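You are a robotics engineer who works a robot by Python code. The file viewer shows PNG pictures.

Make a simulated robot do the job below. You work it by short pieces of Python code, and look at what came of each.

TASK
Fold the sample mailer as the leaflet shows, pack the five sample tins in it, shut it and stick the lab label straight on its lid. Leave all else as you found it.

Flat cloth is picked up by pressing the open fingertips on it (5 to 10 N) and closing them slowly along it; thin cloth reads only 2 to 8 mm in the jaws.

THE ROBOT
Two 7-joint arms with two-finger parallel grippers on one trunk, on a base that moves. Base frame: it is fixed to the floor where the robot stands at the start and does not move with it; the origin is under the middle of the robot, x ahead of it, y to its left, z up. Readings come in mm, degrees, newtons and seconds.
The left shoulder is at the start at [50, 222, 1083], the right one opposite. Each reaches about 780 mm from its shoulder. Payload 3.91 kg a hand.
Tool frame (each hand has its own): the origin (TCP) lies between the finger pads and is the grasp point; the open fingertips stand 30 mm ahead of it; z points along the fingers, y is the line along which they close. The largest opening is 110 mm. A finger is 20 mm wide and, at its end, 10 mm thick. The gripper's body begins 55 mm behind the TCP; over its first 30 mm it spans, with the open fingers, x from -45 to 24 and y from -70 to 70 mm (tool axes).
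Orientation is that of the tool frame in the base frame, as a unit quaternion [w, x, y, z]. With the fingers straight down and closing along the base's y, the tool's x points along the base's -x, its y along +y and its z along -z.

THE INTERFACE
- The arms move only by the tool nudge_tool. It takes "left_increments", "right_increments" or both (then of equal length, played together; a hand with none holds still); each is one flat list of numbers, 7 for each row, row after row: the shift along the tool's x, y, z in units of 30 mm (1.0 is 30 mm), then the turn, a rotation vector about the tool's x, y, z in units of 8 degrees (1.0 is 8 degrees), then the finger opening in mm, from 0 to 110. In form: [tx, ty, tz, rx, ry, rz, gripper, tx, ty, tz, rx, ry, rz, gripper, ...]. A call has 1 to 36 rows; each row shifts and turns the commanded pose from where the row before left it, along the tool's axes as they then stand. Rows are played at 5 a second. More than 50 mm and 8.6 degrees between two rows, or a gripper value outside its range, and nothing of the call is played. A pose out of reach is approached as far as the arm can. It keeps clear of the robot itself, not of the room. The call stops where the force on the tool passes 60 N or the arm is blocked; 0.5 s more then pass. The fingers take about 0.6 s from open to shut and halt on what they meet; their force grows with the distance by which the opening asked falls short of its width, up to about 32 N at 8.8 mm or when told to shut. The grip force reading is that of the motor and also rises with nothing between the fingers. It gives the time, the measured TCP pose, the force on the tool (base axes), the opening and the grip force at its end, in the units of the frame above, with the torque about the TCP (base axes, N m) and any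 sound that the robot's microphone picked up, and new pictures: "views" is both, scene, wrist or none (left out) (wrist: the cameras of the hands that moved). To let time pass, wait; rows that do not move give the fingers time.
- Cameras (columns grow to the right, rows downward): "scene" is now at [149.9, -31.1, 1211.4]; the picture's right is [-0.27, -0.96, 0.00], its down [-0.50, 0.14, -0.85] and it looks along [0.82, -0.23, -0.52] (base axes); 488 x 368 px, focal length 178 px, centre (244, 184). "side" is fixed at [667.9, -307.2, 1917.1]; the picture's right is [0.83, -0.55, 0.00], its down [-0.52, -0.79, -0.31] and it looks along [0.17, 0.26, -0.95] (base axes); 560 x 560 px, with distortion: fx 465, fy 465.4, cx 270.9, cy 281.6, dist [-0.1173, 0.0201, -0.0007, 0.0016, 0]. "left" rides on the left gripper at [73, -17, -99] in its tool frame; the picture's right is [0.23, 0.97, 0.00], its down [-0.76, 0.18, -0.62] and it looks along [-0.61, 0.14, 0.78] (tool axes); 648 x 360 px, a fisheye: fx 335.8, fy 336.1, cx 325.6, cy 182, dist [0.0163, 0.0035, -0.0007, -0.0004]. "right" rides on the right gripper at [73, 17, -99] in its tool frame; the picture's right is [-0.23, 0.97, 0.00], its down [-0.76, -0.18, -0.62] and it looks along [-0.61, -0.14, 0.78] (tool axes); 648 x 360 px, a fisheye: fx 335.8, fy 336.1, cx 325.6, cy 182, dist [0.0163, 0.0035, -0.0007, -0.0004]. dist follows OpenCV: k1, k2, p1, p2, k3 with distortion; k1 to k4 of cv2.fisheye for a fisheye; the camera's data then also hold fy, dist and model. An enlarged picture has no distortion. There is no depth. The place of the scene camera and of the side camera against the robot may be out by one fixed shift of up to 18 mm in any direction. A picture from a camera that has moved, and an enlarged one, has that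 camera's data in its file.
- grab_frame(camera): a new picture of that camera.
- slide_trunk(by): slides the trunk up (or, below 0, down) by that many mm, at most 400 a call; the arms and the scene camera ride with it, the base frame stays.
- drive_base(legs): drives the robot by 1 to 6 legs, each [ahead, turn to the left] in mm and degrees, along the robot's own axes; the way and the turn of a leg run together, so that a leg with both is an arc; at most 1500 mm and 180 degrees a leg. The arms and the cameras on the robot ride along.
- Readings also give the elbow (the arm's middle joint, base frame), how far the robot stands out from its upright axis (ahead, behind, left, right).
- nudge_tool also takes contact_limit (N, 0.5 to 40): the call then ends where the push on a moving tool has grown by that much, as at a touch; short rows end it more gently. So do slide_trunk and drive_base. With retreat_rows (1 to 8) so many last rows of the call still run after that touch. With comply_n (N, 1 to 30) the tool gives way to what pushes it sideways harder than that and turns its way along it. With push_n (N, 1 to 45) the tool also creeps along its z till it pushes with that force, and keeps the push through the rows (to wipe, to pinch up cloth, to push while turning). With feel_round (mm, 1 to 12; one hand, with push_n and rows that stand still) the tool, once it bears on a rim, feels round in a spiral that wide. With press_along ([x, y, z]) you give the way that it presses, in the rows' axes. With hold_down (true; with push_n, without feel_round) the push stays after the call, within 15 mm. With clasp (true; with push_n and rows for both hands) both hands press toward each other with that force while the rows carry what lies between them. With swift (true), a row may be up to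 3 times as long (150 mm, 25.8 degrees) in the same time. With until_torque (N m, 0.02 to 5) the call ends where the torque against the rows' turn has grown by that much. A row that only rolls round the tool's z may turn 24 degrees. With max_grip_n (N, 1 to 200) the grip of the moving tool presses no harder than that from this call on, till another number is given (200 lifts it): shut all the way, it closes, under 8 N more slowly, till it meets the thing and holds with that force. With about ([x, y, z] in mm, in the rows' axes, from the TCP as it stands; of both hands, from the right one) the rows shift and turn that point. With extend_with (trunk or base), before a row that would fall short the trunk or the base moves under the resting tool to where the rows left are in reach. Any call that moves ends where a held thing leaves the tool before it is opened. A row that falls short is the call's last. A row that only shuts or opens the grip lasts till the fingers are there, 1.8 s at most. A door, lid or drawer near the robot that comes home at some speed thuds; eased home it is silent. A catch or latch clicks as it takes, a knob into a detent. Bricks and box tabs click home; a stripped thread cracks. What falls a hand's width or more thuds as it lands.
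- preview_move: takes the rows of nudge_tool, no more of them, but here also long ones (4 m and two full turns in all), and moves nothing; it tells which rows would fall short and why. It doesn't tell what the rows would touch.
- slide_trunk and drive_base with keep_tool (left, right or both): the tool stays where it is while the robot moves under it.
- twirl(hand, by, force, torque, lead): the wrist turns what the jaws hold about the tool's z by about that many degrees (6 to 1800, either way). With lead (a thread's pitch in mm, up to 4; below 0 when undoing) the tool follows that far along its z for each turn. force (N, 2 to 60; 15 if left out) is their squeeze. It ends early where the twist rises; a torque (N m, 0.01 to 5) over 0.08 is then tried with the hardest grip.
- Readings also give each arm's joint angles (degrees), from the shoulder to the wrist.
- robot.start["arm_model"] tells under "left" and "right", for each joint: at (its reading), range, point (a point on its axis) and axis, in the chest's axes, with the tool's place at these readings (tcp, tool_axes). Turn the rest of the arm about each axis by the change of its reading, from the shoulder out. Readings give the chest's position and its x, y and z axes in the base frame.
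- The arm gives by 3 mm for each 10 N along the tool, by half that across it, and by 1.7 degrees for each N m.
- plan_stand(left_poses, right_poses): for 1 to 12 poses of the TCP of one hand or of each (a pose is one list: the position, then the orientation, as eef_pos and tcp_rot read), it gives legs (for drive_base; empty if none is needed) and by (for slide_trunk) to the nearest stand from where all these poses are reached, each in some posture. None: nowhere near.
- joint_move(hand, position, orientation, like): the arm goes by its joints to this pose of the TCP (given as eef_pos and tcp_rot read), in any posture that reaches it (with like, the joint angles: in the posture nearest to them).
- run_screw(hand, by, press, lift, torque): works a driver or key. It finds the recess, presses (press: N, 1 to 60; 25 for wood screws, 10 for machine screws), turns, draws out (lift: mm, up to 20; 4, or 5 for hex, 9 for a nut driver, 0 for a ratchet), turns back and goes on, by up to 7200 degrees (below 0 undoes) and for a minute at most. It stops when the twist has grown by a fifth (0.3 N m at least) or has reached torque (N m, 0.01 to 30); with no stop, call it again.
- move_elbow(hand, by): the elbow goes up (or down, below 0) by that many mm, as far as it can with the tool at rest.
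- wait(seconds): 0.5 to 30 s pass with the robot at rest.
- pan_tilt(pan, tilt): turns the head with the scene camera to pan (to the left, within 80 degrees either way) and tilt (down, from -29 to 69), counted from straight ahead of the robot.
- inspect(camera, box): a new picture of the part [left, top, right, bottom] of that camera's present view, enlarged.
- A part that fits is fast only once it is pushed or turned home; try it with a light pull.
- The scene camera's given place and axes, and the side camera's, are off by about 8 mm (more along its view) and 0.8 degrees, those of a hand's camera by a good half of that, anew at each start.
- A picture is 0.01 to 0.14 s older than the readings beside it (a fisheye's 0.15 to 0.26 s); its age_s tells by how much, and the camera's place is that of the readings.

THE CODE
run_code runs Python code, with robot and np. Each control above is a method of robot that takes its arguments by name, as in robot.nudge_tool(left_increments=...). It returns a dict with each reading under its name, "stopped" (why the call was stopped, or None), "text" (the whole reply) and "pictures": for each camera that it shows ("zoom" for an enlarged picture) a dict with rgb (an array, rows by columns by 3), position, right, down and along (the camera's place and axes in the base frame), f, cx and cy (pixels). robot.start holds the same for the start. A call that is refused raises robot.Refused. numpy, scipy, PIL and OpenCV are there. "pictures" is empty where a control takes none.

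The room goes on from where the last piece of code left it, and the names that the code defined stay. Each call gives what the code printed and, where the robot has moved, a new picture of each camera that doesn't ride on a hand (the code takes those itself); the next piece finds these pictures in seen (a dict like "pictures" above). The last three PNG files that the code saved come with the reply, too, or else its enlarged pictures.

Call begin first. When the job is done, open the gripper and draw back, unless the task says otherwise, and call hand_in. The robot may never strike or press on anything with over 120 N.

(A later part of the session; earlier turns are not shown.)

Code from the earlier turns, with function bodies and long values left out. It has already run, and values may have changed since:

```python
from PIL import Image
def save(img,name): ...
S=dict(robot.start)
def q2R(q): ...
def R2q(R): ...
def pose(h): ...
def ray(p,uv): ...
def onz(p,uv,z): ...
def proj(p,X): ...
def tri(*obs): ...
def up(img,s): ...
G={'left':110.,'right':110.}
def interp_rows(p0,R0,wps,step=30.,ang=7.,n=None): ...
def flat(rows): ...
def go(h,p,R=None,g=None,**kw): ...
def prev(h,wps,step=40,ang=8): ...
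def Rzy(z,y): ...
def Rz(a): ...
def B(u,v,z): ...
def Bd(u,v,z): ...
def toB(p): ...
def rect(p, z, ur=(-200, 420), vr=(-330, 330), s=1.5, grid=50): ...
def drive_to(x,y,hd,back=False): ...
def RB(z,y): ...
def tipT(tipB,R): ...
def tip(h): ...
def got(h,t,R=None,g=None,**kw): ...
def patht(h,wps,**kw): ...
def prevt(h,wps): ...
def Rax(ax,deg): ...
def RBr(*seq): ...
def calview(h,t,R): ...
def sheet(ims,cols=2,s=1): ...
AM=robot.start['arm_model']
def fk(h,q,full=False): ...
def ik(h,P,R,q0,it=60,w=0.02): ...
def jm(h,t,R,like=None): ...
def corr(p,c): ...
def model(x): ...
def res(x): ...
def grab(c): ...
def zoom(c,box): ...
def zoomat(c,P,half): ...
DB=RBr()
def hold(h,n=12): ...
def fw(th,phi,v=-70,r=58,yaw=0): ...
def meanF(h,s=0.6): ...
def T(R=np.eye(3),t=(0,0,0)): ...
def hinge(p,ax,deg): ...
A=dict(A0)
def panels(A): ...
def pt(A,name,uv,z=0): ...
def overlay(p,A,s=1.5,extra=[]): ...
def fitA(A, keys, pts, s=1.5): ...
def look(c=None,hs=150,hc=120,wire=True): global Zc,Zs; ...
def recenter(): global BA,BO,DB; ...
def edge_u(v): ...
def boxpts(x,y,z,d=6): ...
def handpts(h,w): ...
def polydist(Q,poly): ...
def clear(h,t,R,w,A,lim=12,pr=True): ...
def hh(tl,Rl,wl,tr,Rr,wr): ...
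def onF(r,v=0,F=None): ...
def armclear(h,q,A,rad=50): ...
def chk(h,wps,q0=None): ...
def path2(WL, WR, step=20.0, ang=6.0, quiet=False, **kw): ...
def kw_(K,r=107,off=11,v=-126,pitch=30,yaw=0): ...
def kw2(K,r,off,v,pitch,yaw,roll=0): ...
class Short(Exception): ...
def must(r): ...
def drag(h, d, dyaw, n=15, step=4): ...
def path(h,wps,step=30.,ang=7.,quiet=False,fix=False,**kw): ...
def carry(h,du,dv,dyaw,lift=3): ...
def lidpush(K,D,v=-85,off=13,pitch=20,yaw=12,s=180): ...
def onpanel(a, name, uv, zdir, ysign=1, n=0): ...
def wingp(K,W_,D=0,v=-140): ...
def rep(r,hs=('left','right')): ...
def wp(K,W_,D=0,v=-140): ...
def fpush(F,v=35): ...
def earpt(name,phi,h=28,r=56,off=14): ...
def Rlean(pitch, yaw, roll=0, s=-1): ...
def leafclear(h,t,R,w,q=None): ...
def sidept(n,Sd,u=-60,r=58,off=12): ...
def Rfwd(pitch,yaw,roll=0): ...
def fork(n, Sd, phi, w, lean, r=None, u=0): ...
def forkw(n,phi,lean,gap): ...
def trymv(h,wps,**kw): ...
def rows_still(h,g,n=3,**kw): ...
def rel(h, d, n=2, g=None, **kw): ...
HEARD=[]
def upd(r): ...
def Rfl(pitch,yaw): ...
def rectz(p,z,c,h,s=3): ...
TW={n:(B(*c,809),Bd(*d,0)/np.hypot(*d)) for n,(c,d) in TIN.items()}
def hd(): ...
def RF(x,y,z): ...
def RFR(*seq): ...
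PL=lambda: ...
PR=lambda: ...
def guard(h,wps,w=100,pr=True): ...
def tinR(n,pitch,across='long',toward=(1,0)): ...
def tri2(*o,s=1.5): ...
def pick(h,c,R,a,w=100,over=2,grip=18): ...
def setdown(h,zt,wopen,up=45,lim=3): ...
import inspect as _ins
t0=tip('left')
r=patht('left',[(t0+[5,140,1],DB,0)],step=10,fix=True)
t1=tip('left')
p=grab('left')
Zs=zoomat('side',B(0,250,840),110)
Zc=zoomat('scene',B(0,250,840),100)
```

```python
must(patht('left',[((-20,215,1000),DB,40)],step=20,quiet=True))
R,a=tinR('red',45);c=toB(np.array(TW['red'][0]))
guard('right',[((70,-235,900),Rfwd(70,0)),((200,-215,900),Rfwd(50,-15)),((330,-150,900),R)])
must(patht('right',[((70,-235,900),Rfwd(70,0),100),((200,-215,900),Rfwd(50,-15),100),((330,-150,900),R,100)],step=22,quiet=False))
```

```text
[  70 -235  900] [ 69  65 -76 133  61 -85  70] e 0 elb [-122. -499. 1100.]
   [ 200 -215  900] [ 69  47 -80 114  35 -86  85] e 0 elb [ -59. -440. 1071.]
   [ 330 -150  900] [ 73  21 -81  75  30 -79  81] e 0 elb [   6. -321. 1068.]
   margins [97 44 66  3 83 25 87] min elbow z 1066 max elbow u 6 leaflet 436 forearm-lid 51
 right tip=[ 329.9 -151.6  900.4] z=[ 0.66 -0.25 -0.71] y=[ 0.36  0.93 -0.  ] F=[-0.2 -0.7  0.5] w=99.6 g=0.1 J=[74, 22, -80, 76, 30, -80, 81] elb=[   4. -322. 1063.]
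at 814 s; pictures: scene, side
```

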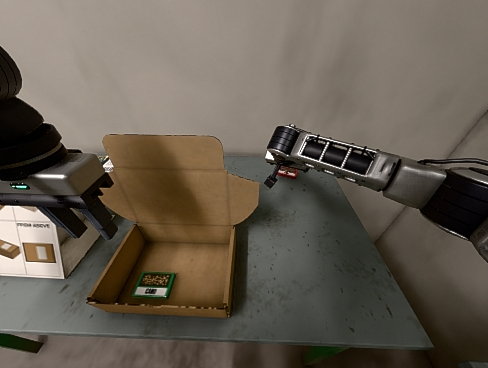

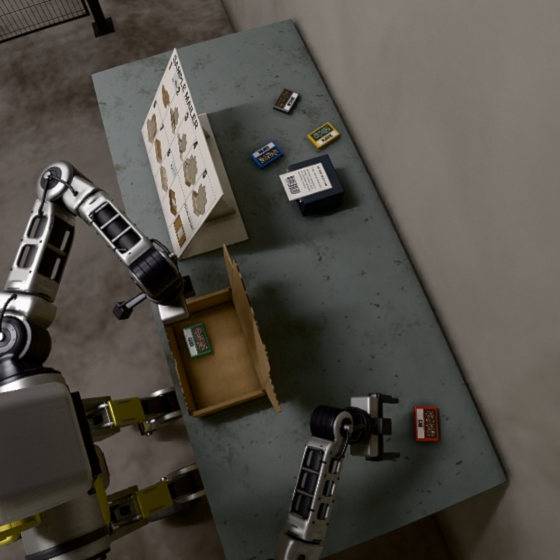

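```python
r=upd(robot.slide_trunk(by=-90,keep_tool='right'));rep(r,('left','right'));print(S['chest position'])
p=grab('right'); save(p['rgb'],'c.png'); save(rectz(p,817,(424,-174),80,4),'a.png')
guard('right',[((c[0]-20,c[1]+8,850),R),((c[0],c[1],840),R),((c[0],c[1],808),R)])
print(clear('right',(c[0],c[1],807),R,100,A))
```

```text
left tip=[-18.8 214.4 910.6] z=[-0.  0. -1.] y=[0. 1. 0.] F=[ 0.7 -0.   1.5] w=39.8 g=0.2 J=[91, 63, -74, 130, 101, -103, 65] elb=[-151.  461. 1066.]
 right tip=[ 329.6 -150.8  902.9] z=[ 0.66 -0.25 -0.71] y=[0.36 0.93 0.  ] F=[0.1 0.5 0.2] w=99.6 g=0.2 J=[82, 22, -77, 78, 37, -88, 76] elb=[  14. -327. 1020.]
[283.6, -154.9, 1055.1]
   [ 404. -166.  850.] [ 80  12 -78  49  36 -69  67] e 0 elb [  21. -275. 1007.]
   [ 424. -174.  840.] [ 80   8 -78  37  37 -63  62] e 0 elb [  23. -251. 1008.]
   [ 424. -174.  808.] [ 77   6 -79  33  36 -59  63] e 0 elb [  20. -243.  994.]
   margins [ 89  29  68  31 127  32  98] min elbow z 994 max elbow u 23 leaflet 442 forearm-lid 65
   clear right [ 424. -174.  807.] [('fing', 'table', 0)]
[('fing', 'table', 0)]
at 816 s; pictures: scene, side, c.png, a.png
```

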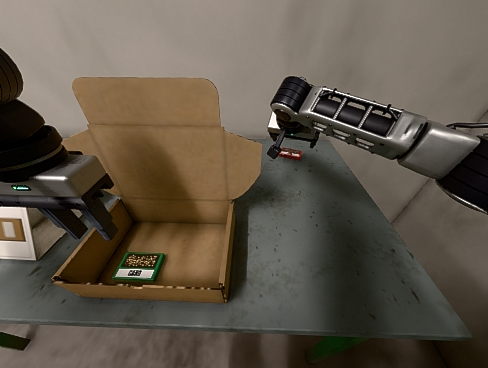

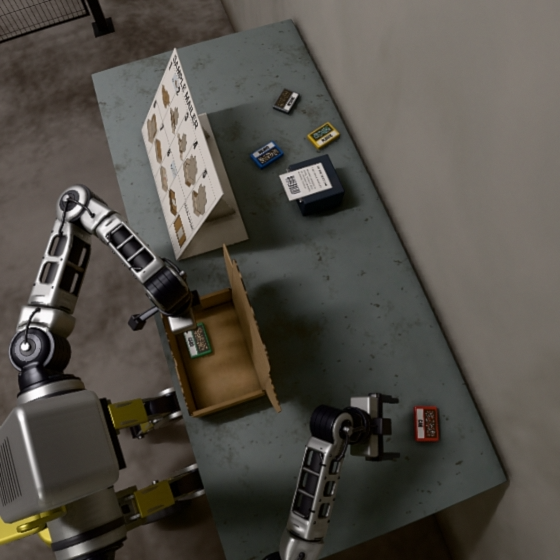

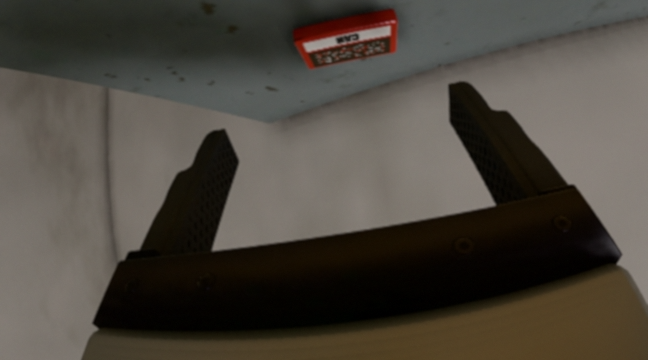

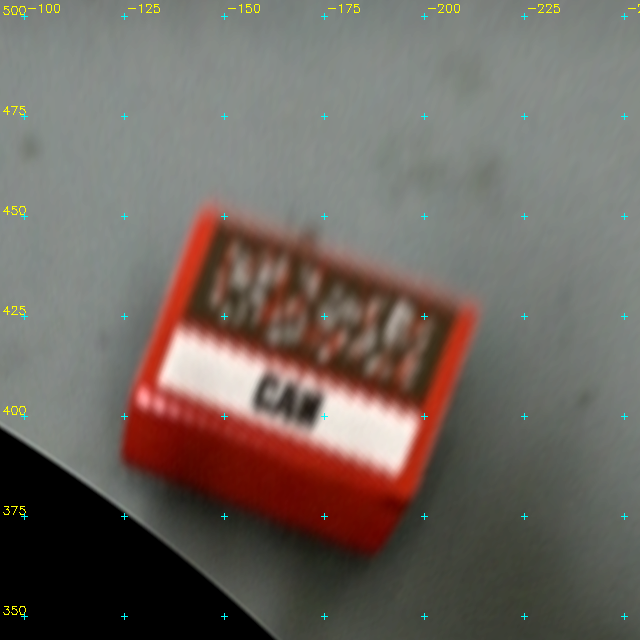

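```python
must(patht('right',[((415,-170,865),R,100)],step=20,quiet=True))
t=pick('right',(420,-172),R,a,w=100,over=2,grip=18)
print(t)
must(patht('right',[(t+[-3,0,30],R,0),((330,-170,890),R,0)],step=15,quiet=True))
print(S['right_width'])
p=grab('right'); save(p['rgb'],'c.png')
```

```text
right tip=[ 422.4 -171.4  806.8] z=[ 0.66 -0.25 -0.71] y=[0.36 0.93 0.  ] F=[0.2 0.1 1. ] w=99.6 g=0.1 J=[76, 6, -76, 34, 33, -60, 63] elb=[  19. -240.  989.]
  STOP: stopped in row 13 (right hand): the force on the tool changed by as much as was asked; the commanded pose now lies on the row's li
table z 799.769375930448
 right tip=[ 422.4 -170.3  808.1] z=[ 0.66 -0.25 -0.71] y=[ 0.36  0.93 -0.  ] F=[-0.1  0.2  0.6] w=76.8 g=15.7 J=[77, 6, -76, 34, 33, -61, 63] elb=[  18. -242.  992.]
[ 422.42 -170.27  808.12]
76.8
at 828 s; pictures: scene, side, c.png
```

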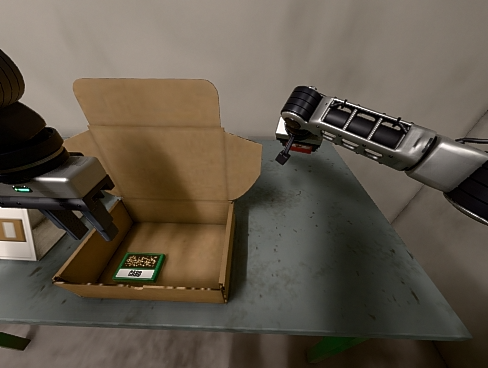

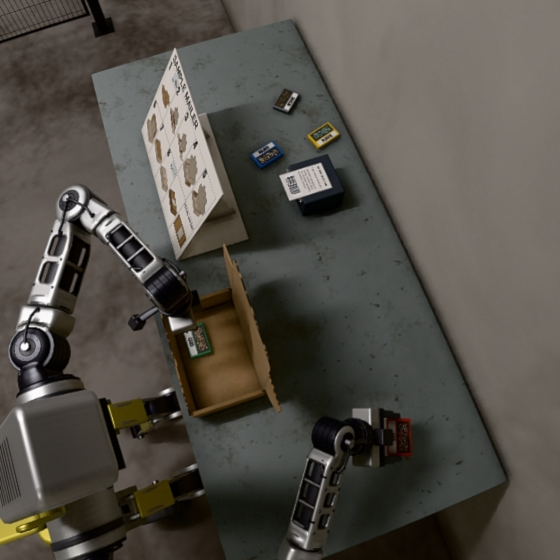

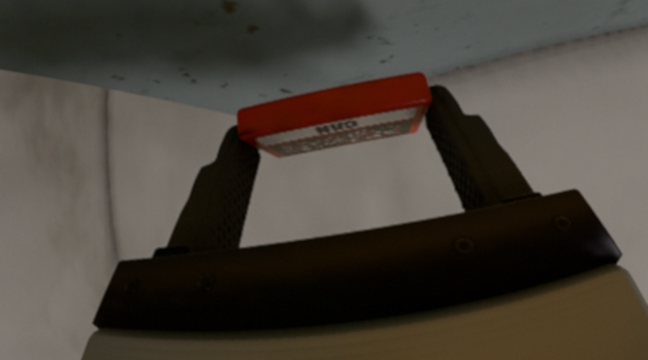

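```python
r=upd(robot.slide_trunk(by=90,keep_tool='right'));rep(r,('left','right'));print(S['chest position'])
R0=Rfwd(45,0)
guard('right',[((160,-200,850),R0),((160,-200,808),R0),((160,-200,860),R0),((160,-200,860),DB),((160,-200,802),DB),((120,-200,900),DB),((0,-150,925),DB),((-25,91,925),DB),((-25,91,805),DB)])
```

```text
left tip=[-18.8 215.5 998.5] z=[-0.  0. -1.] y=[0. 1. 0.] F=[ 0.2 -0.  -0.9] w=39.8 g=0.0 J=[91, 63, -74, 130, 101, -103, 65] elb=[-153.  463. 1156.]
 right tip=[ 328.5 -170.5  889.6] z=[ 0.67 -0.25 -0.7 ] y=[ 0.35  0.94 -0.  ] F=[ 0.1  0.9 -0.7] w=76.8 g=15.5 J=[70, 25, -79, 77, 28, -78, 80] elb=[  -3. -337. 1057.]
[283.5, -155.3, 1145.9]
   [ 160 -200  850] [ 59  54 -85 123  19 -73  83] e 0 elb [ -97. -467. 1049.]
   [ 160 -200  808] [ 54  52 -87 118  12 -69  85] e 0 elb [-100. -461. 1032.]
   [ 160 -200  860] [ 60  55 -84 124  20 -74  82] e 0 elb [ -96. -468. 1053.]
   [ 160 -200  860] [ 73  41 -79  91  78 -91  52] e 0 elb [ -34. -414. 1082.]
   [ 160 -200  802] [ 68  39 -81  87  73 -84  50] e 0 elb [ -37. -408. 1058.]
   [ 120 -200  900] [ 76  46 -76 103  81 -95  59] e 0 elb [ -47. -435. 1096.]
   [   0 -150  925] [  76   45  -75  129   85 -100   85] e 0 elb [ -44. -431. 1097.]
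   [-25  91 925] [  80   -4  -82   97   81 -100  102] e 0 elb [  17. -191. 1097.]
   [-25  91 805] [ 69  -3 -94  92  69 -88  99] e 0 elb [   2. -196. 1040.]
   margins [90 19 53 15 79 14 69] min elbow z 1032 max elbow u 22 leaflet 243 forearm-lid 50
at 830 s; pictures: scene, side
```

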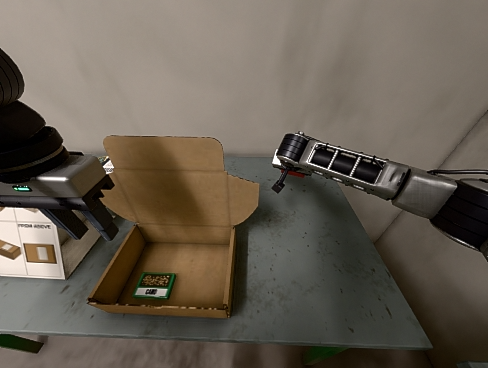

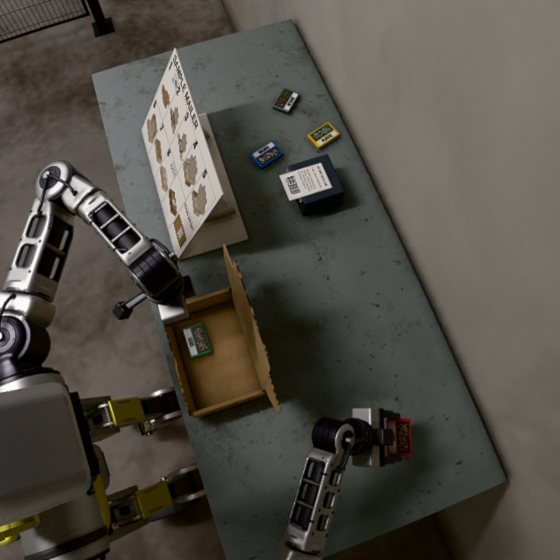

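```python
must(patht('right',[((160,-190,850),R0,0),((160,-190,822),R0,0)],step=20,quiet=True,fix=True))
t=setdown('right',808,100,up=45);print(t)
must(patht('right',[((140,-190,880),DB,100)],step=20,quiet=True,fix=True))
must(patht('left',[((-30,300,960),DB,40)],step=20,quiet=True))
p=grab('right'); save(rectz(p,817,(160,-190),70,4),'a.png')
```

```text
right tip=[ 159.2 -192.6  808.6] z=[ 0.71  0.   -0.71] y=[-0.01  1.   -0.  ] F=[-0.7 -0.2 -0.1] w=76.8 g=15.6 J=[54, 51, -86, 119, 12, -70, 85] elb=[ -95. -459. 1027.]
  STOP: stopped in row 9 (right hand): the force on the tool changed by as much as was asked; the commanded pose now lies on the row's lin
 right tip=[ 159.2 -192.6  808.5] z=[ 0.71  0.   -0.71] y=[-0.  1. -0.] F=[-0.1  0.3  0.4] w=99.9 g=0.0 J=[54, 51, -86, 119, 12, -70, 85] elb=[ -95. -459. 1027.]
[ 159.18 -192.59  808.51]
at 842 s; pictures: scene, side, a.png
```

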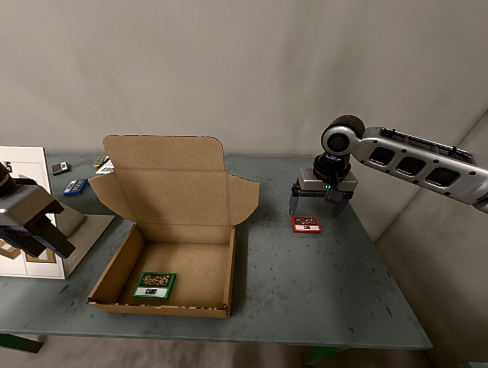

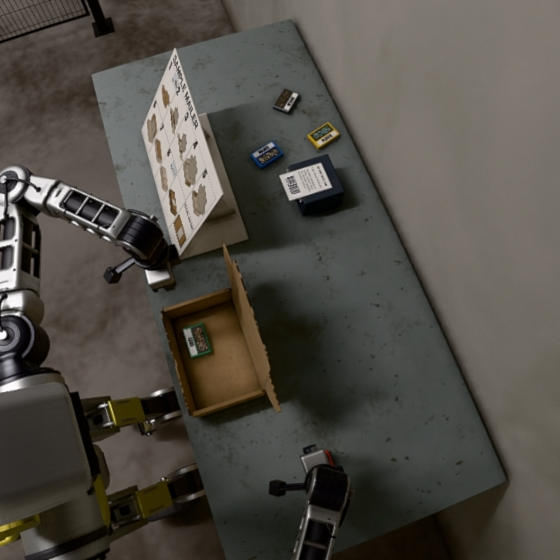

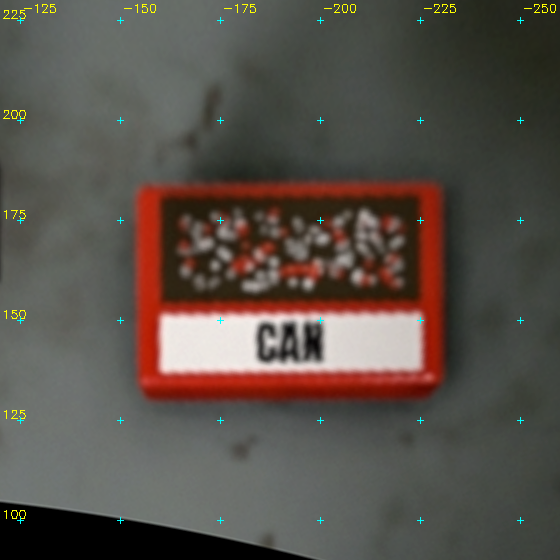

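```python
t=pick('right',(159,-192.5),DB,np.array([1.,0,0]),w=100,over=0,grip=15);print(t)
off=t[0]-159
must(patht('right',[(t+[0,0,30],DB,0),((120,-200,900),DB,0),((-10,-150,925),DB,0),((-26+off,88.5,925),DB,0)],step=24,quiet=True,fix=True))
print(S['right_width'],tip('right'))
p=grab('right'); save(rectz(p,819,(0,138),130,3),'a.png')
```

```text
right tip=[ 160.6 -192.5  800.7] z=[ 0.  0. -1.] y=[0. 1. 0.] F=[-0.1 -0.  -0.2] w=99.9 g=0.0 J=[66, 38, -78, 87, 72, -86, 51] elb=[ -39. -403. 1046.]
  STOP: stopped in row 13 (right hand): the force on the tool changed by as much as was asked; the commanded pose now lies on the row's li
table z 800.7000600454545
 right tip=[ 161.9 -192.   802.8] z=[-0. -0. -1.] y=[ 0.  1. -0.] F=[ 0.1 -0.1  0. ] w=77.2 g=15.4 J=[66, 38, -78, 87, 72, -86, 51] elb=[ -35. -403. 1049.]
[ 161.88 -192.    802.8 ]
77.2 [-23.14  88.5  925.3 ]
at 855 s; pictures: scene, side, a.png
```

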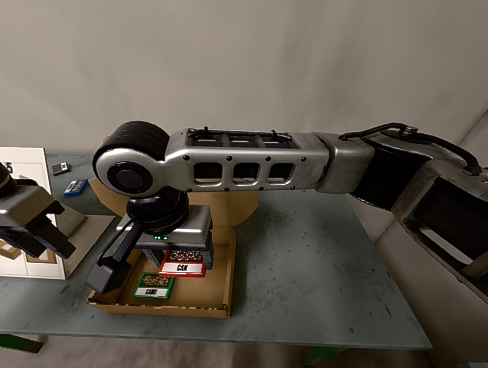

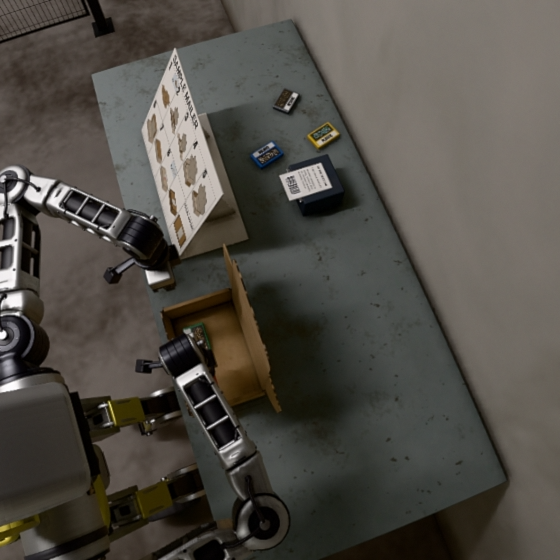

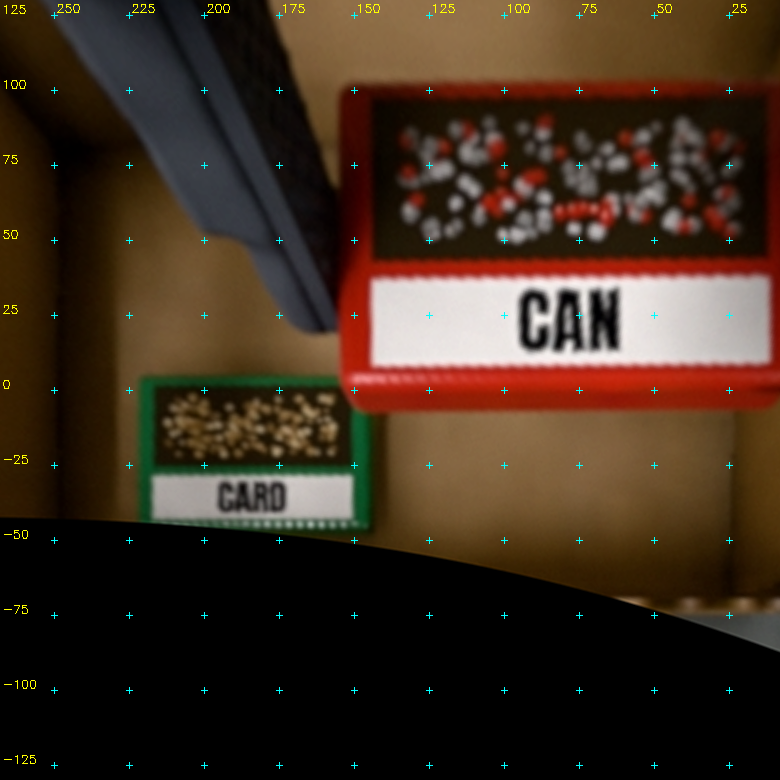

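```python
t=tip('right')
must(patht('right',[((t[0],t[1],828),DB,0)],step=12,quiet=True,fix=True))
r=patht('right',[((t[0],t[1],798),DB,0)],step=2,contact_limit=3,quiet=True)
rows_still('right',85,4)
rel('right',(0,0,105),6)
must(patht('right',[((4,15,915),DB,45)],step=20,quiet=True,fix=True))
p=grab('right'); save(p['rgb'],'c.png');look()
```

```text
right tip=[-23.4  89.3 805.5] z=[ 0.01 -0.   -1.  ] y=[-0.01  1.   -0.  ] F=[ 0.3 -0.  -0.2] w=77.2 g=15.7 J=[71, -3, -96, 93, 71, -87, 100] elb=[   6. -196. 1050.]
  STOP: stopped in row 13 (right hand): the force on the tool changed by as much as was asked; the commanded pose now lies on the row's li
 right tip=[-23.6  89.4 805.5] z=[ 0.01  0.   -1.  ] y=[-0.01  1.    0.  ] F=[ 0.5 -1.3 -0.6] w=85.1 g=0.1 J=[71, -3, -96, 93, 71, -87, 100] elb=[   6. -196. 1050.]
at 866 s; pictures: scene, side, c.png, a.png, b.png
```

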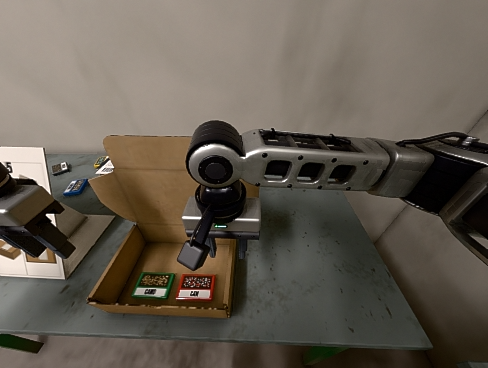

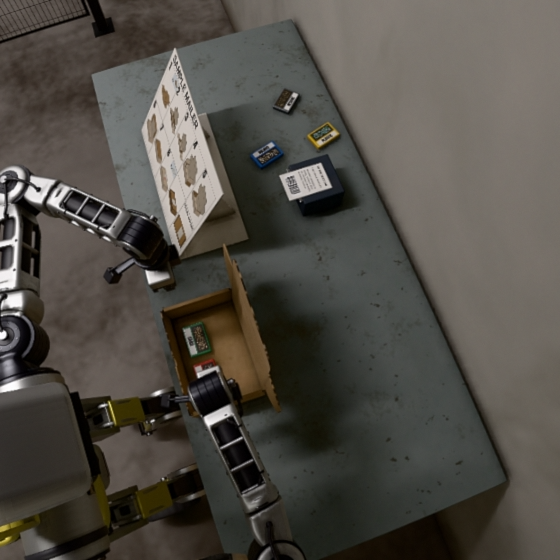

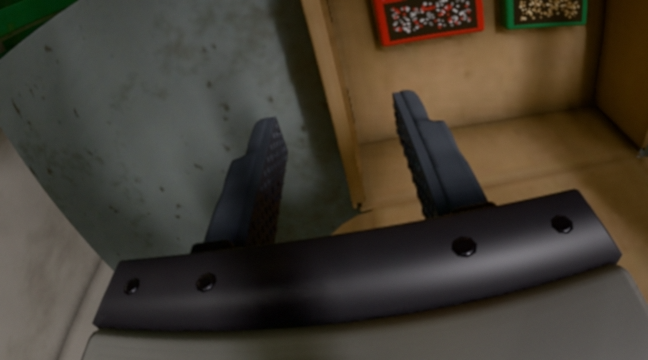

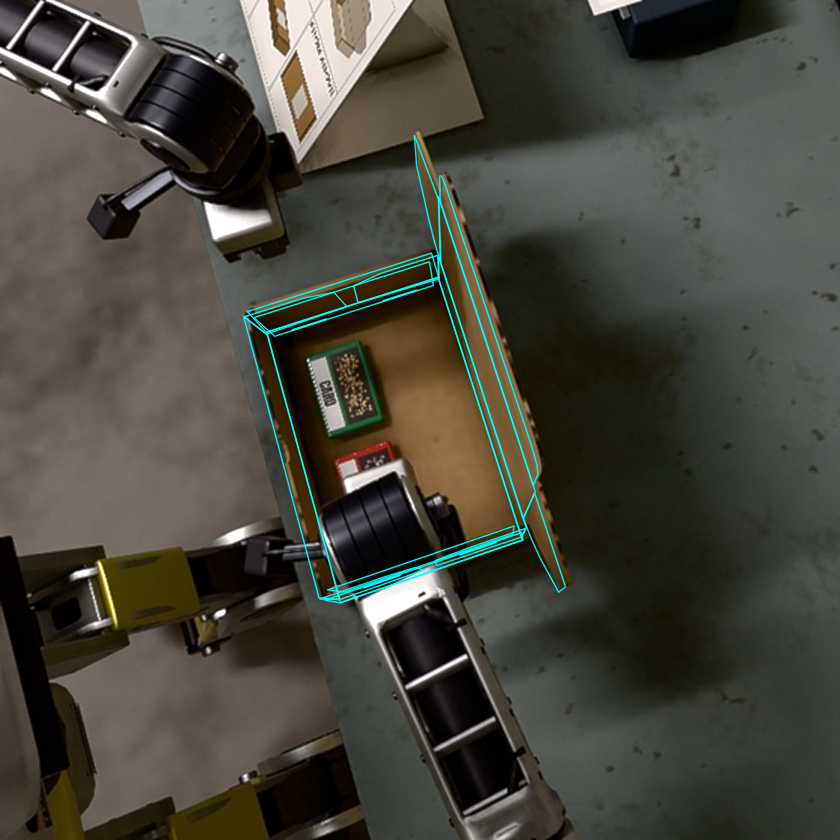

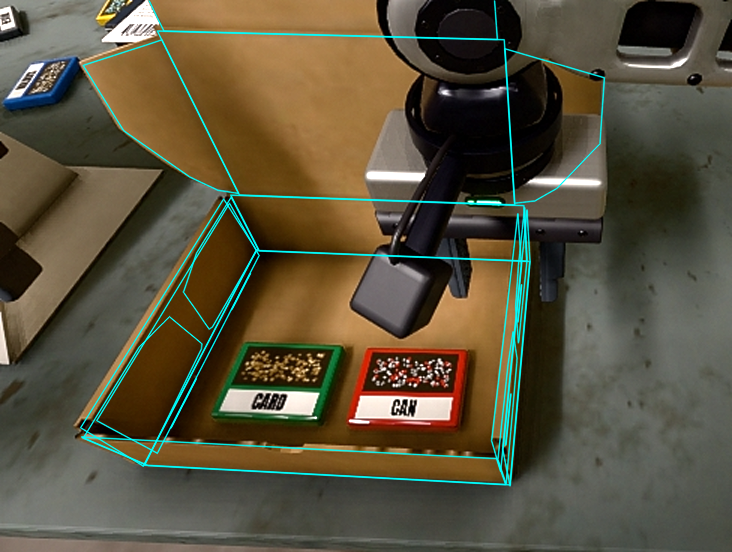

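```python
must(patht('right',[((6,16,858),DB,45)],step=6,quiet=True,contact_limit=4))
G['right']=0
r=upd(robot.nudge_tool(right_increments=[0,0,0,0,0,0,0]*6,max_grip_n=20));rep(r,('right',))
t0=tip('right')
r=patht('right',[(t0+[0,-138,1],DB,0)],step=10,fix=True)
t1=tip('right');print(t1-t0)
A.update(du=A['du']+(t1-t0)[0],dv=A['dv']+(t1-t0)[1])
rows_still('right',40,4)
rel('right',(0,0,50),4)
must(patht('right',[((-20,-250,930),DB,40)],step=20,quiet=True))
look()
```

```text
right tip=[  6.2  16.3 860. ] z=[ 0.01  0.   -1.  ] y=[0. 1. 0.] F=[1.2 0.3 0.7] w=8.7 g=22.0 J=[75, 12, -88, 106, 76, -93, 96] elb=[  16. -274. 1072.]
 right tip=[   6.3 -121.5  860.7] z=[-0. -0. -1.] y=[ 0.  1. -0.] F=[ 0.5 -0.7  0.5] w=8.7 g=22.4 J=[75, 40, -87, 124, 76, -91, 87] elb=[ -29. -409. 1084.]
[   0.08 -137.85    0.7 ]
 right tip=[   6.3 -121.5  860.7] z=[-0.  0. -1.] y=[0. 1. 0.] F=[ 0.   0.6 -0.4] w=39.7 g=0.0 J=[75, 40, -87, 124, 76, -91, 87] elb=[ -29. -409. 1084.]
at 879 s; pictures: scene, side, a.png, b.png
```

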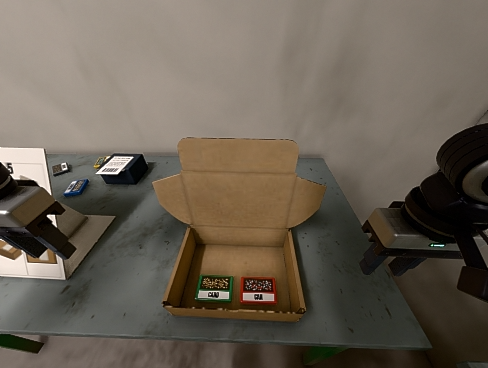

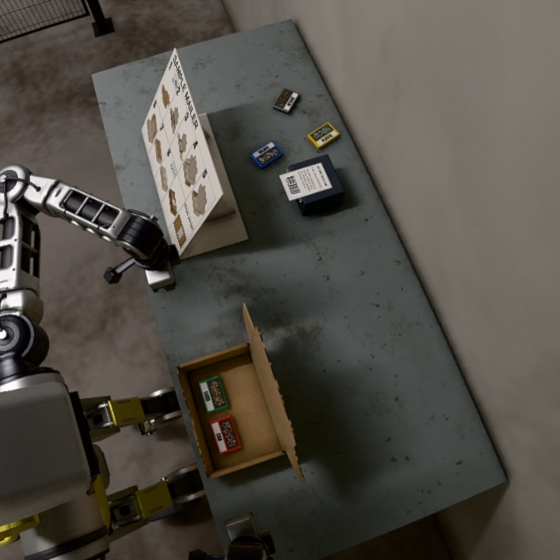

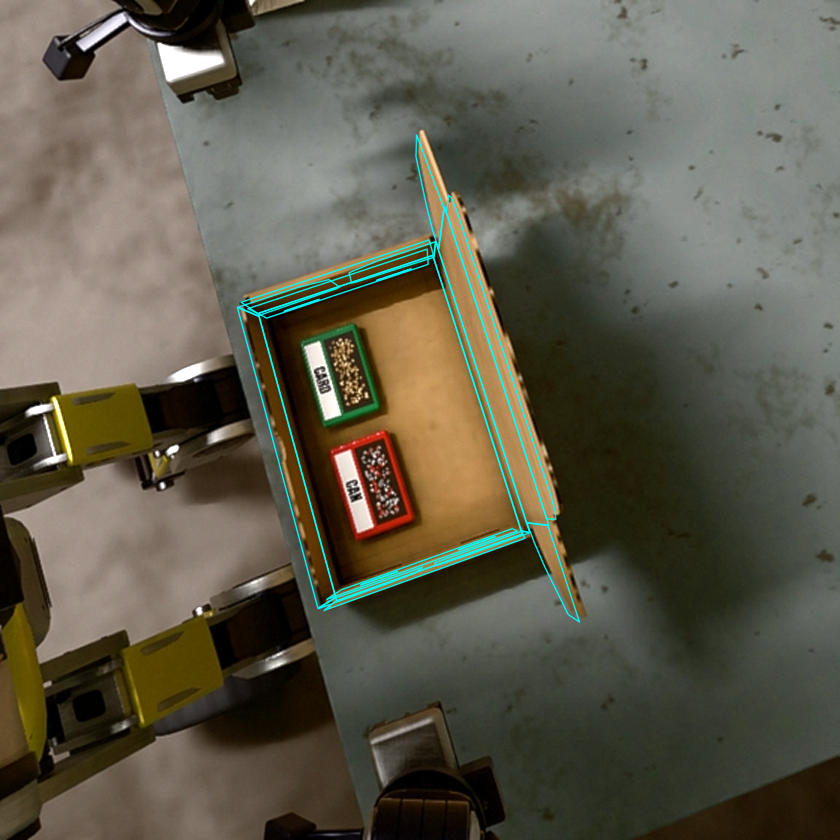

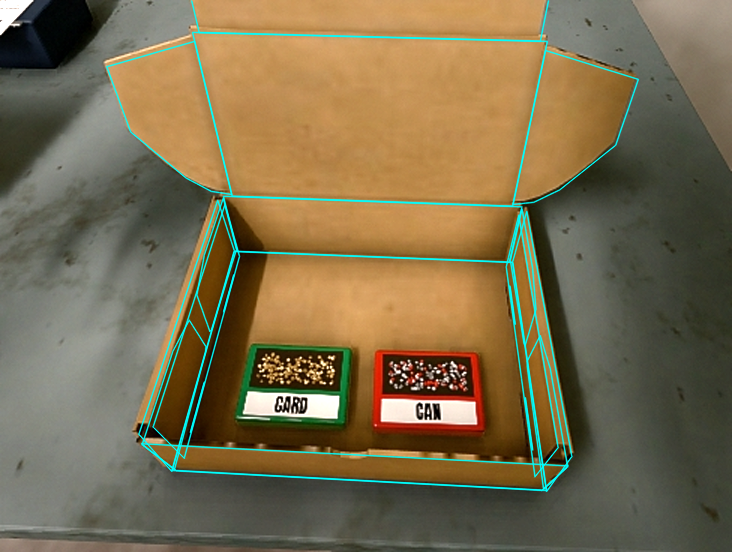

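```python
print(PL()[0],PR()[0])
guard('left',[PL()]);guard('right',[PR()])
must(patht('left',[(PL()[0]+[0,0,30],PL()[1],60)],quiet=True));must(patht('right',[(*PR(),60)],quiet=True))
print(S['stands out'],S['left_elbow'],S['right_elbow'])
r=upd(robot.drive_base(legs=[[-330,0]]));print(S['robot x, y, heading'],r['stopped'],toB(np.array([*S['robot x, y, heading'][:2],0])))
ims=[]
for pan,tilt in((75,45),(45,40),(75,20),(40,15)):
    r=upd(robot.pan_tilt(pan=pan,tilt=tilt));ims.append(r['pictures']['scene']['rgb'])
save(sheet(ims,2,1.5),'a.png')
```

```text
[-78.05 278.69 930.  ] [ -51.53 -260.66  950.  ]
   [-78. 279. 930.] [ 79  86 -78 142  90 -91  35] e 0 elb [-269.  495. 1143.]
   margins [ 88  61  69   2  71  20 130] min elbow z 1143 max elbow u -253 leaflet 101 forearm-lid 196
   [ -52. -261.  950.] [ 82  75 -75 143  95 -96  48] e 2 elb [-165. -524. 1139.]
   margins [ 88  72  70   1  69  19 109] min elbow z 1132 max elbow u -148 leaflet 588 forearm-lid 160
[318.0, 293.0, 580.0, 565.0] [483.8, 332.0, 1144.8] [318.6, -682.6, 1140.5]
[-21.3, -85.2, -12.5] None [-645.45  -37.28    0.  ]
at 889 s; pictures: scene, side, a.png
```

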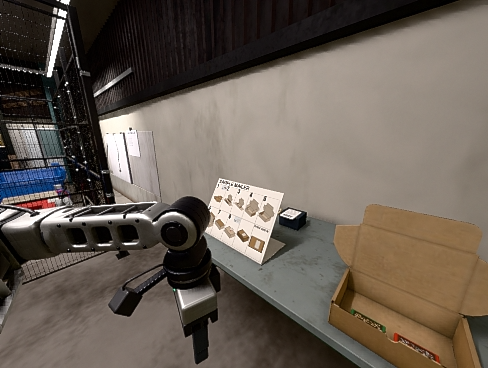

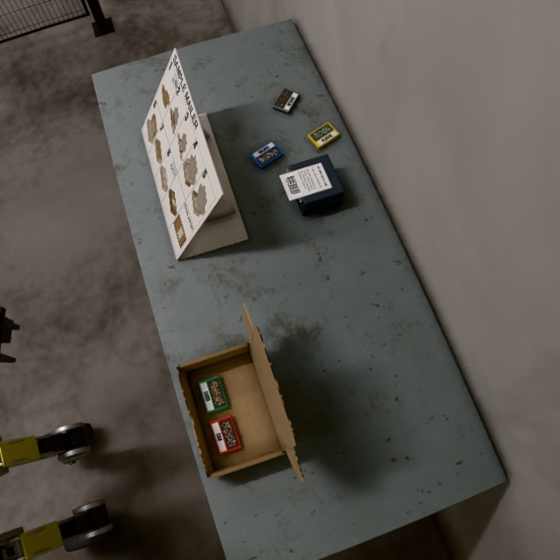

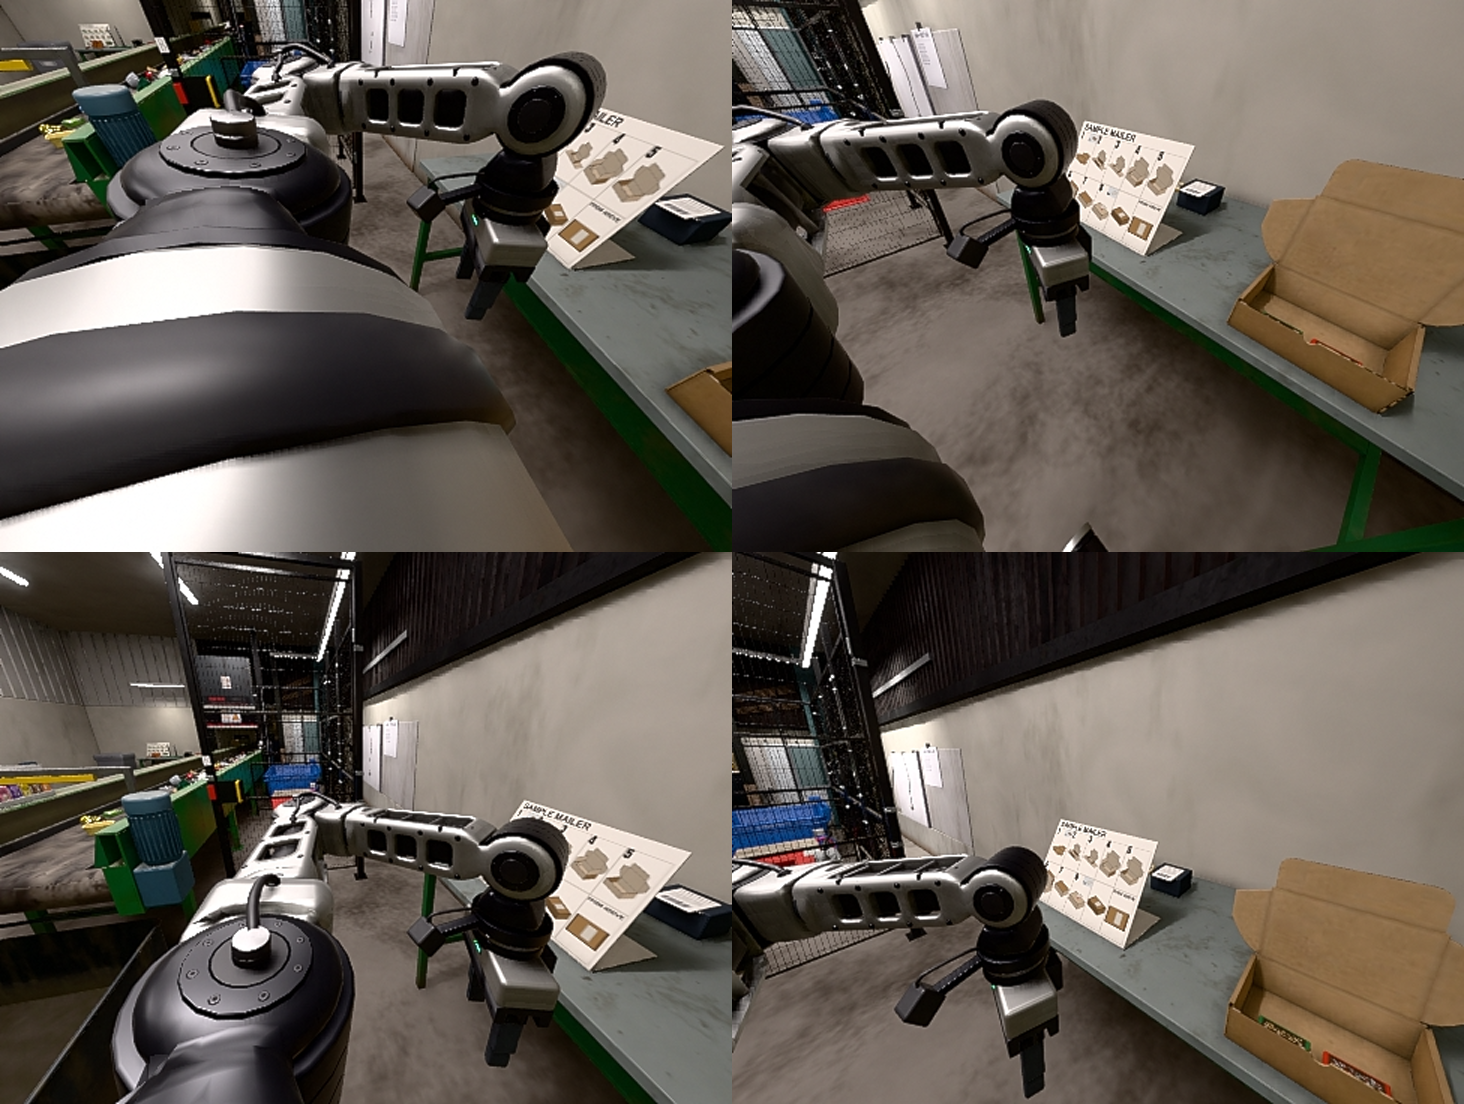

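```python
for P_ in [(RF(420,200,900),RFR(('v',-45))),(RF(450,200,950),RFR(('v',-60))),(RF(380,220,800),RFR(('v',-30))),(RF(350,240,760),RFR(('v',-10))),(RF(420,220,850),RFR(('v',-20)))]:
    guard('left',[P_])
print(RF(0,0,0))
print(np.array(AM['left']['range']))
```

```text
[-234.  181.  900.] [ 65  63 -87 140  22 -78  84] e 0 elb [-481.  447. 1083.]
   margins [89 63 60  1 74 24 88] min elbow z 1083 max elbow u -481 leaflet 291 forearm-lid 443
   [-204.  182.  950.] [ 65  64 -87 142   8 -78  87] e 0 elb [-483.  448. 1084.]
   margins [88 62 60  1 74 24 85] min elbow z 1084 max elbow u -483 leaflet 290 forearm-lid 448
   [-275.  199.  800.] [ 57  65 -92 133  27 -70  81] e 0 elb [-498.  449. 1066.]
   margins [90 62 55  2 74 24 91] min elbow z 1066 max elbow u -498 leaflet 294 forearm-lid 433
   [-306.  218.  760.] [ 59  64 -92 123  52 -69  67] e 0 elb [-491.  447. 1069.]
   margins [ 90  63  55   3  73  23 105] min elbow z 1069 max elbow u -491 leaflet 294 forearm-lid 393
   [-235.  201.  850.] [ 69  60 -85 124  55 -76  67] e 0 elb [-465.  439. 1089.]
   margins [ 89  64  62   4  72  22 105] min elbow z 1089 max elbow u -465 leaflet 264 forearm-lid 364
[-645.25  -37.23    0.  ]
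[[ -66.  170.]
 [ -23.  147.]
 [-147.  147.]
 [   2.  144.]
 [-164.  164.]
 [-115.  115.]
 [-172.  172.]]
at 889 s; pictures: none, as the robot has not moved
```

```python
must(patht('left',[(RF(430,220,930),RFR(('v',-35)),60)],quiet=True))
r=upd(robot.move_elbow(hand='left',by=-250));rep(r,('left',));print(S['stands out'])
ims=[]
for pan,tilt in((80,25),(50,25)):
    r=upd(robot.pan_tilt(pan=pan,tilt=tilt));ims.append(r['pictures']['scene']['rgb'])
save(sheet(ims,2,1.5),'a.png')
```

```text
left tip=[-221.5  201.4  931. ] z=[ 0.57  0.02 -0.82] y=[-0.04  1.    0.  ] F=[-0.4 -0.4 -0.8] w=59.6 g=0.0 J=[18, 18, -8, 135, 16, -114, 20] elb=[-505.  275.  882.]
  TXT: ['left hand out of reach, approached as far as the arm can: row 1']
[444.0, 293.0, 367.0, 565.0]
at 895 s; pictures: scene, side, a.png
```

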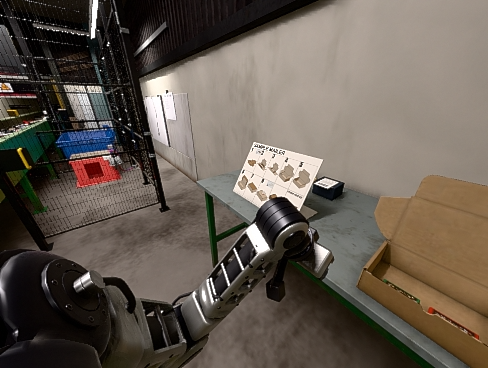

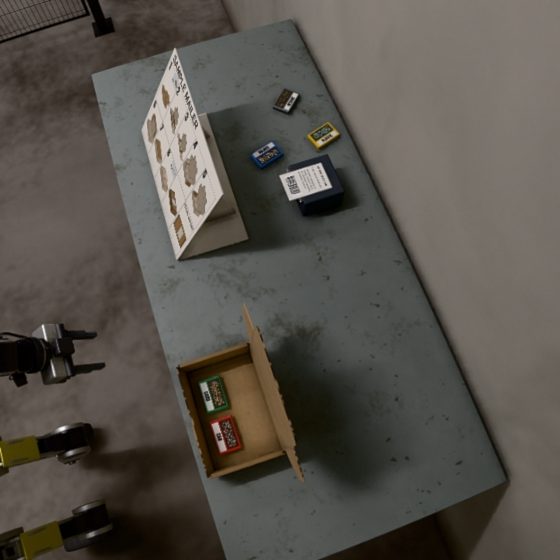

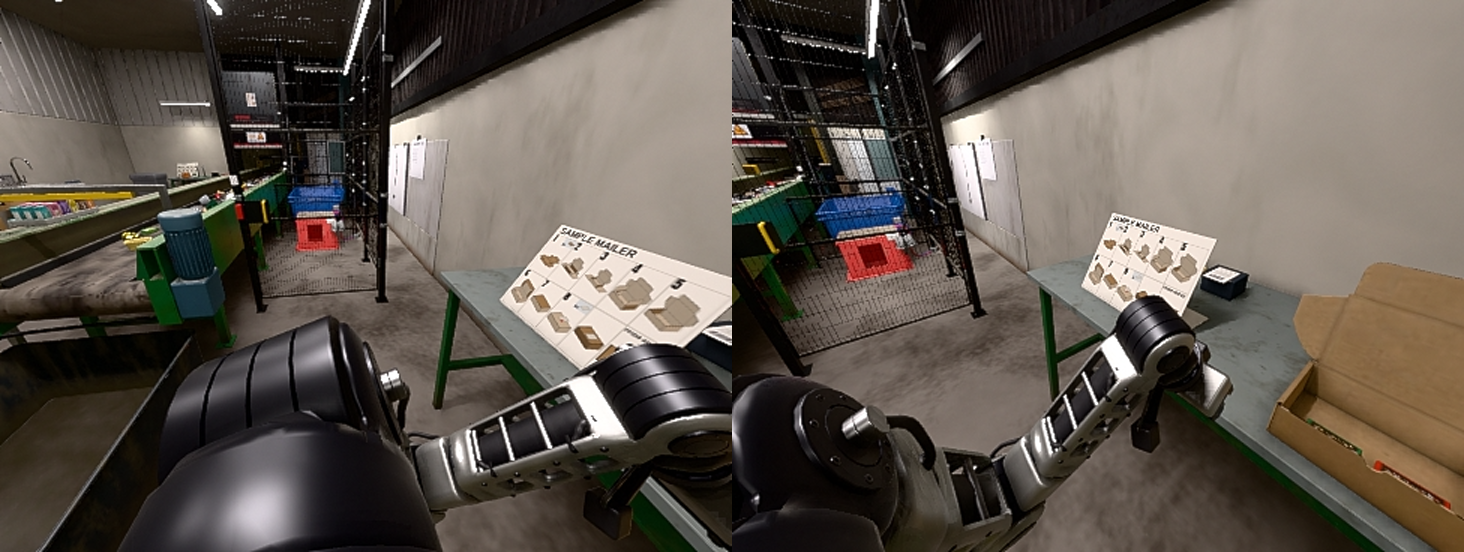

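```python
r=upd(robot.pan_tilt(pan=80,tilt=25));p1=grab('scene')
r=upd(robot.slide_trunk(by=90));p2=grab('scene')
print(S['chest position'])
save(up(p1['rgb'][100:368,0:260],4) if False else np.array(Image.fromarray(p1['rgb'][100:368,0:260]).resize((780,804),Image.BICUBIC)),'a.png')
save(np.array(Image.fromarray(p2['rgb'][100:368,0:260]).resize((780,804),Image.BICUBIC)),'b.png')
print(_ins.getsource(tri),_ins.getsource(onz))
```

```text
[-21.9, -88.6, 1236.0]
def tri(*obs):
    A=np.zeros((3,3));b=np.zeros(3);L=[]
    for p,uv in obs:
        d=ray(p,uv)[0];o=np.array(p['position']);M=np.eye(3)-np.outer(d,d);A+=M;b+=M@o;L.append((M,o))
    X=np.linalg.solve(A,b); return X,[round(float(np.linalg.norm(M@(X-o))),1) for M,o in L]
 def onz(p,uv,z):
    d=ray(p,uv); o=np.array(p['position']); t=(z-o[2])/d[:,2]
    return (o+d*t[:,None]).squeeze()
at 898 s; pictures: scene, side, a.png, b.png
```

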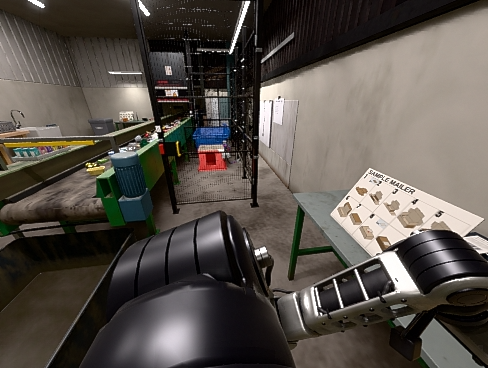

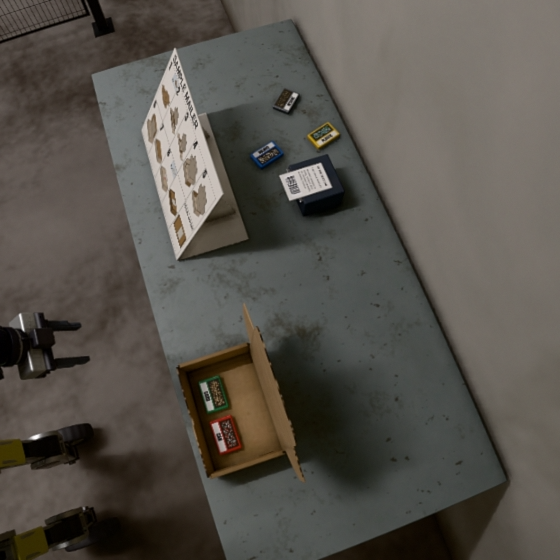

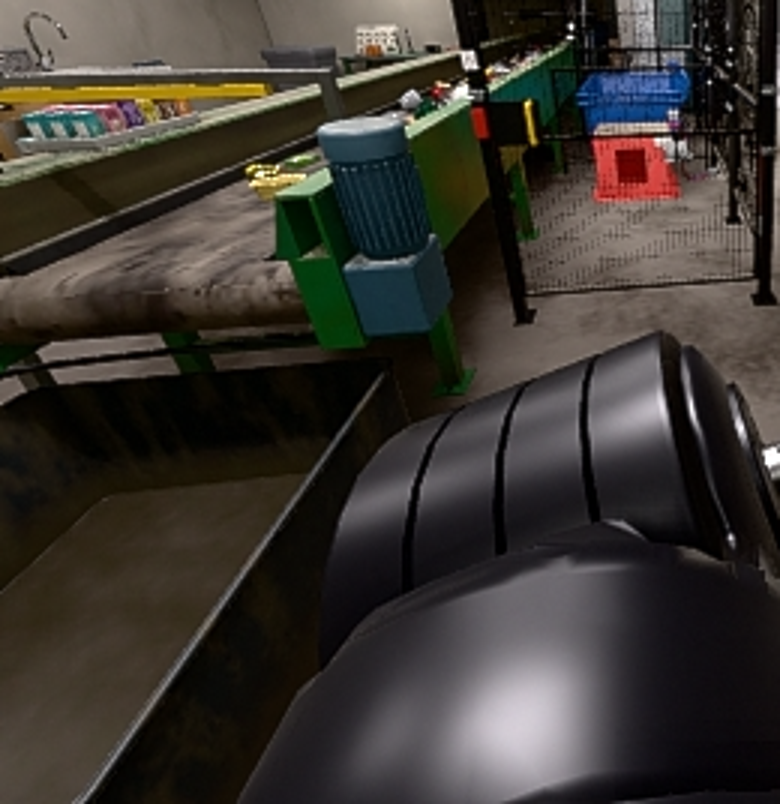

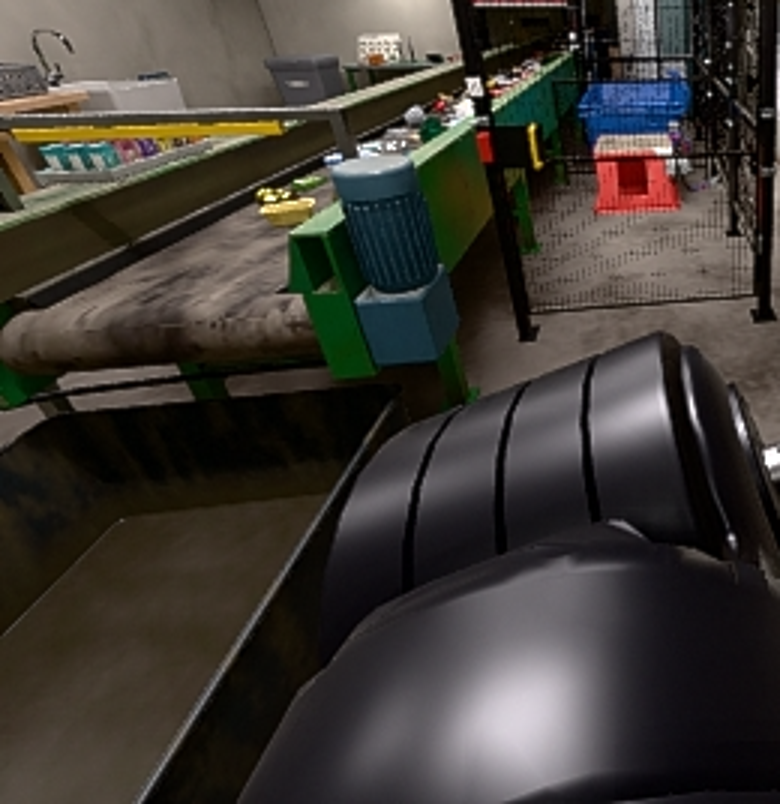

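```python
f=lambda x,y:np.array([(x+0.5)/3-0.5,100+(y+0.5)/3-0.5])
for n,a_,b_ in [('bin corner',(388,360),(400,386)),('motor box br',(430,332),(438,361)),('motor top r',(405,125),(415,165)),('post foot',(524,321),(529,339)),('post2',(765,303),(764,321)),('bin floor',(105,497),(122,520)),('conv leg',(455,392),(465,402))]:
    X,e=tri((p1,f(*a_)),(p2,f(*b_)));print(n,np.round(toB(X)),e)
for z in(450,500,550,600):
    print(z,np.round(toB(onz(p1,f(78,803),z))),np.round(toB(onz(p2,f(140,803),z))),np.round(toB(onz(p1,f(388,360),z))))
for q in[(524,321),(765,303),(455,392)]: print(np.round(toB(onz(p1,f(*q),0))))
print(np.round(toB(onz(p2,np.array([292,279.]),0))))
```

```text
bin corner [-1333.  1356.   428.] [3.4, 3.4]
motor box br [-1201.  1327.   521.] [0.5, 0.5]
motor top r [-1142.  1353.  1038.] [0.5, 0.5]
post foot [-1186.  2047.   101.] [2.6, 2.6]
post2 [-194. 2009.  127.] [1.3, 1.3]
bin floor [-2122.  1321.    83.] [0.5, 0.5]
conv leg [-1612.  2254.  -375.] [15.8, 15.8]
450 [-1294.   471.   450.] [-1292.   502.   450.] [-1316.  1321.   450.]
500 [-1251.   448.   500.] [-1254.   480.   500.] [-1272.  1246.   500.]
550 [-1208.   425.   550.] [-1215.   457.   550.] [-1228.  1172.   550.]
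600 [-1165.   402.   600.] [-1177.   434.   600.] [-1184.  1098.   600.]
[-1240.  2213.     0.]
[-150. 2220.    0.]
[-1385.  1751.     0.]
[ -49. 1046.    0.]
at 898 s; pictures: none, as the robot has not moved
```

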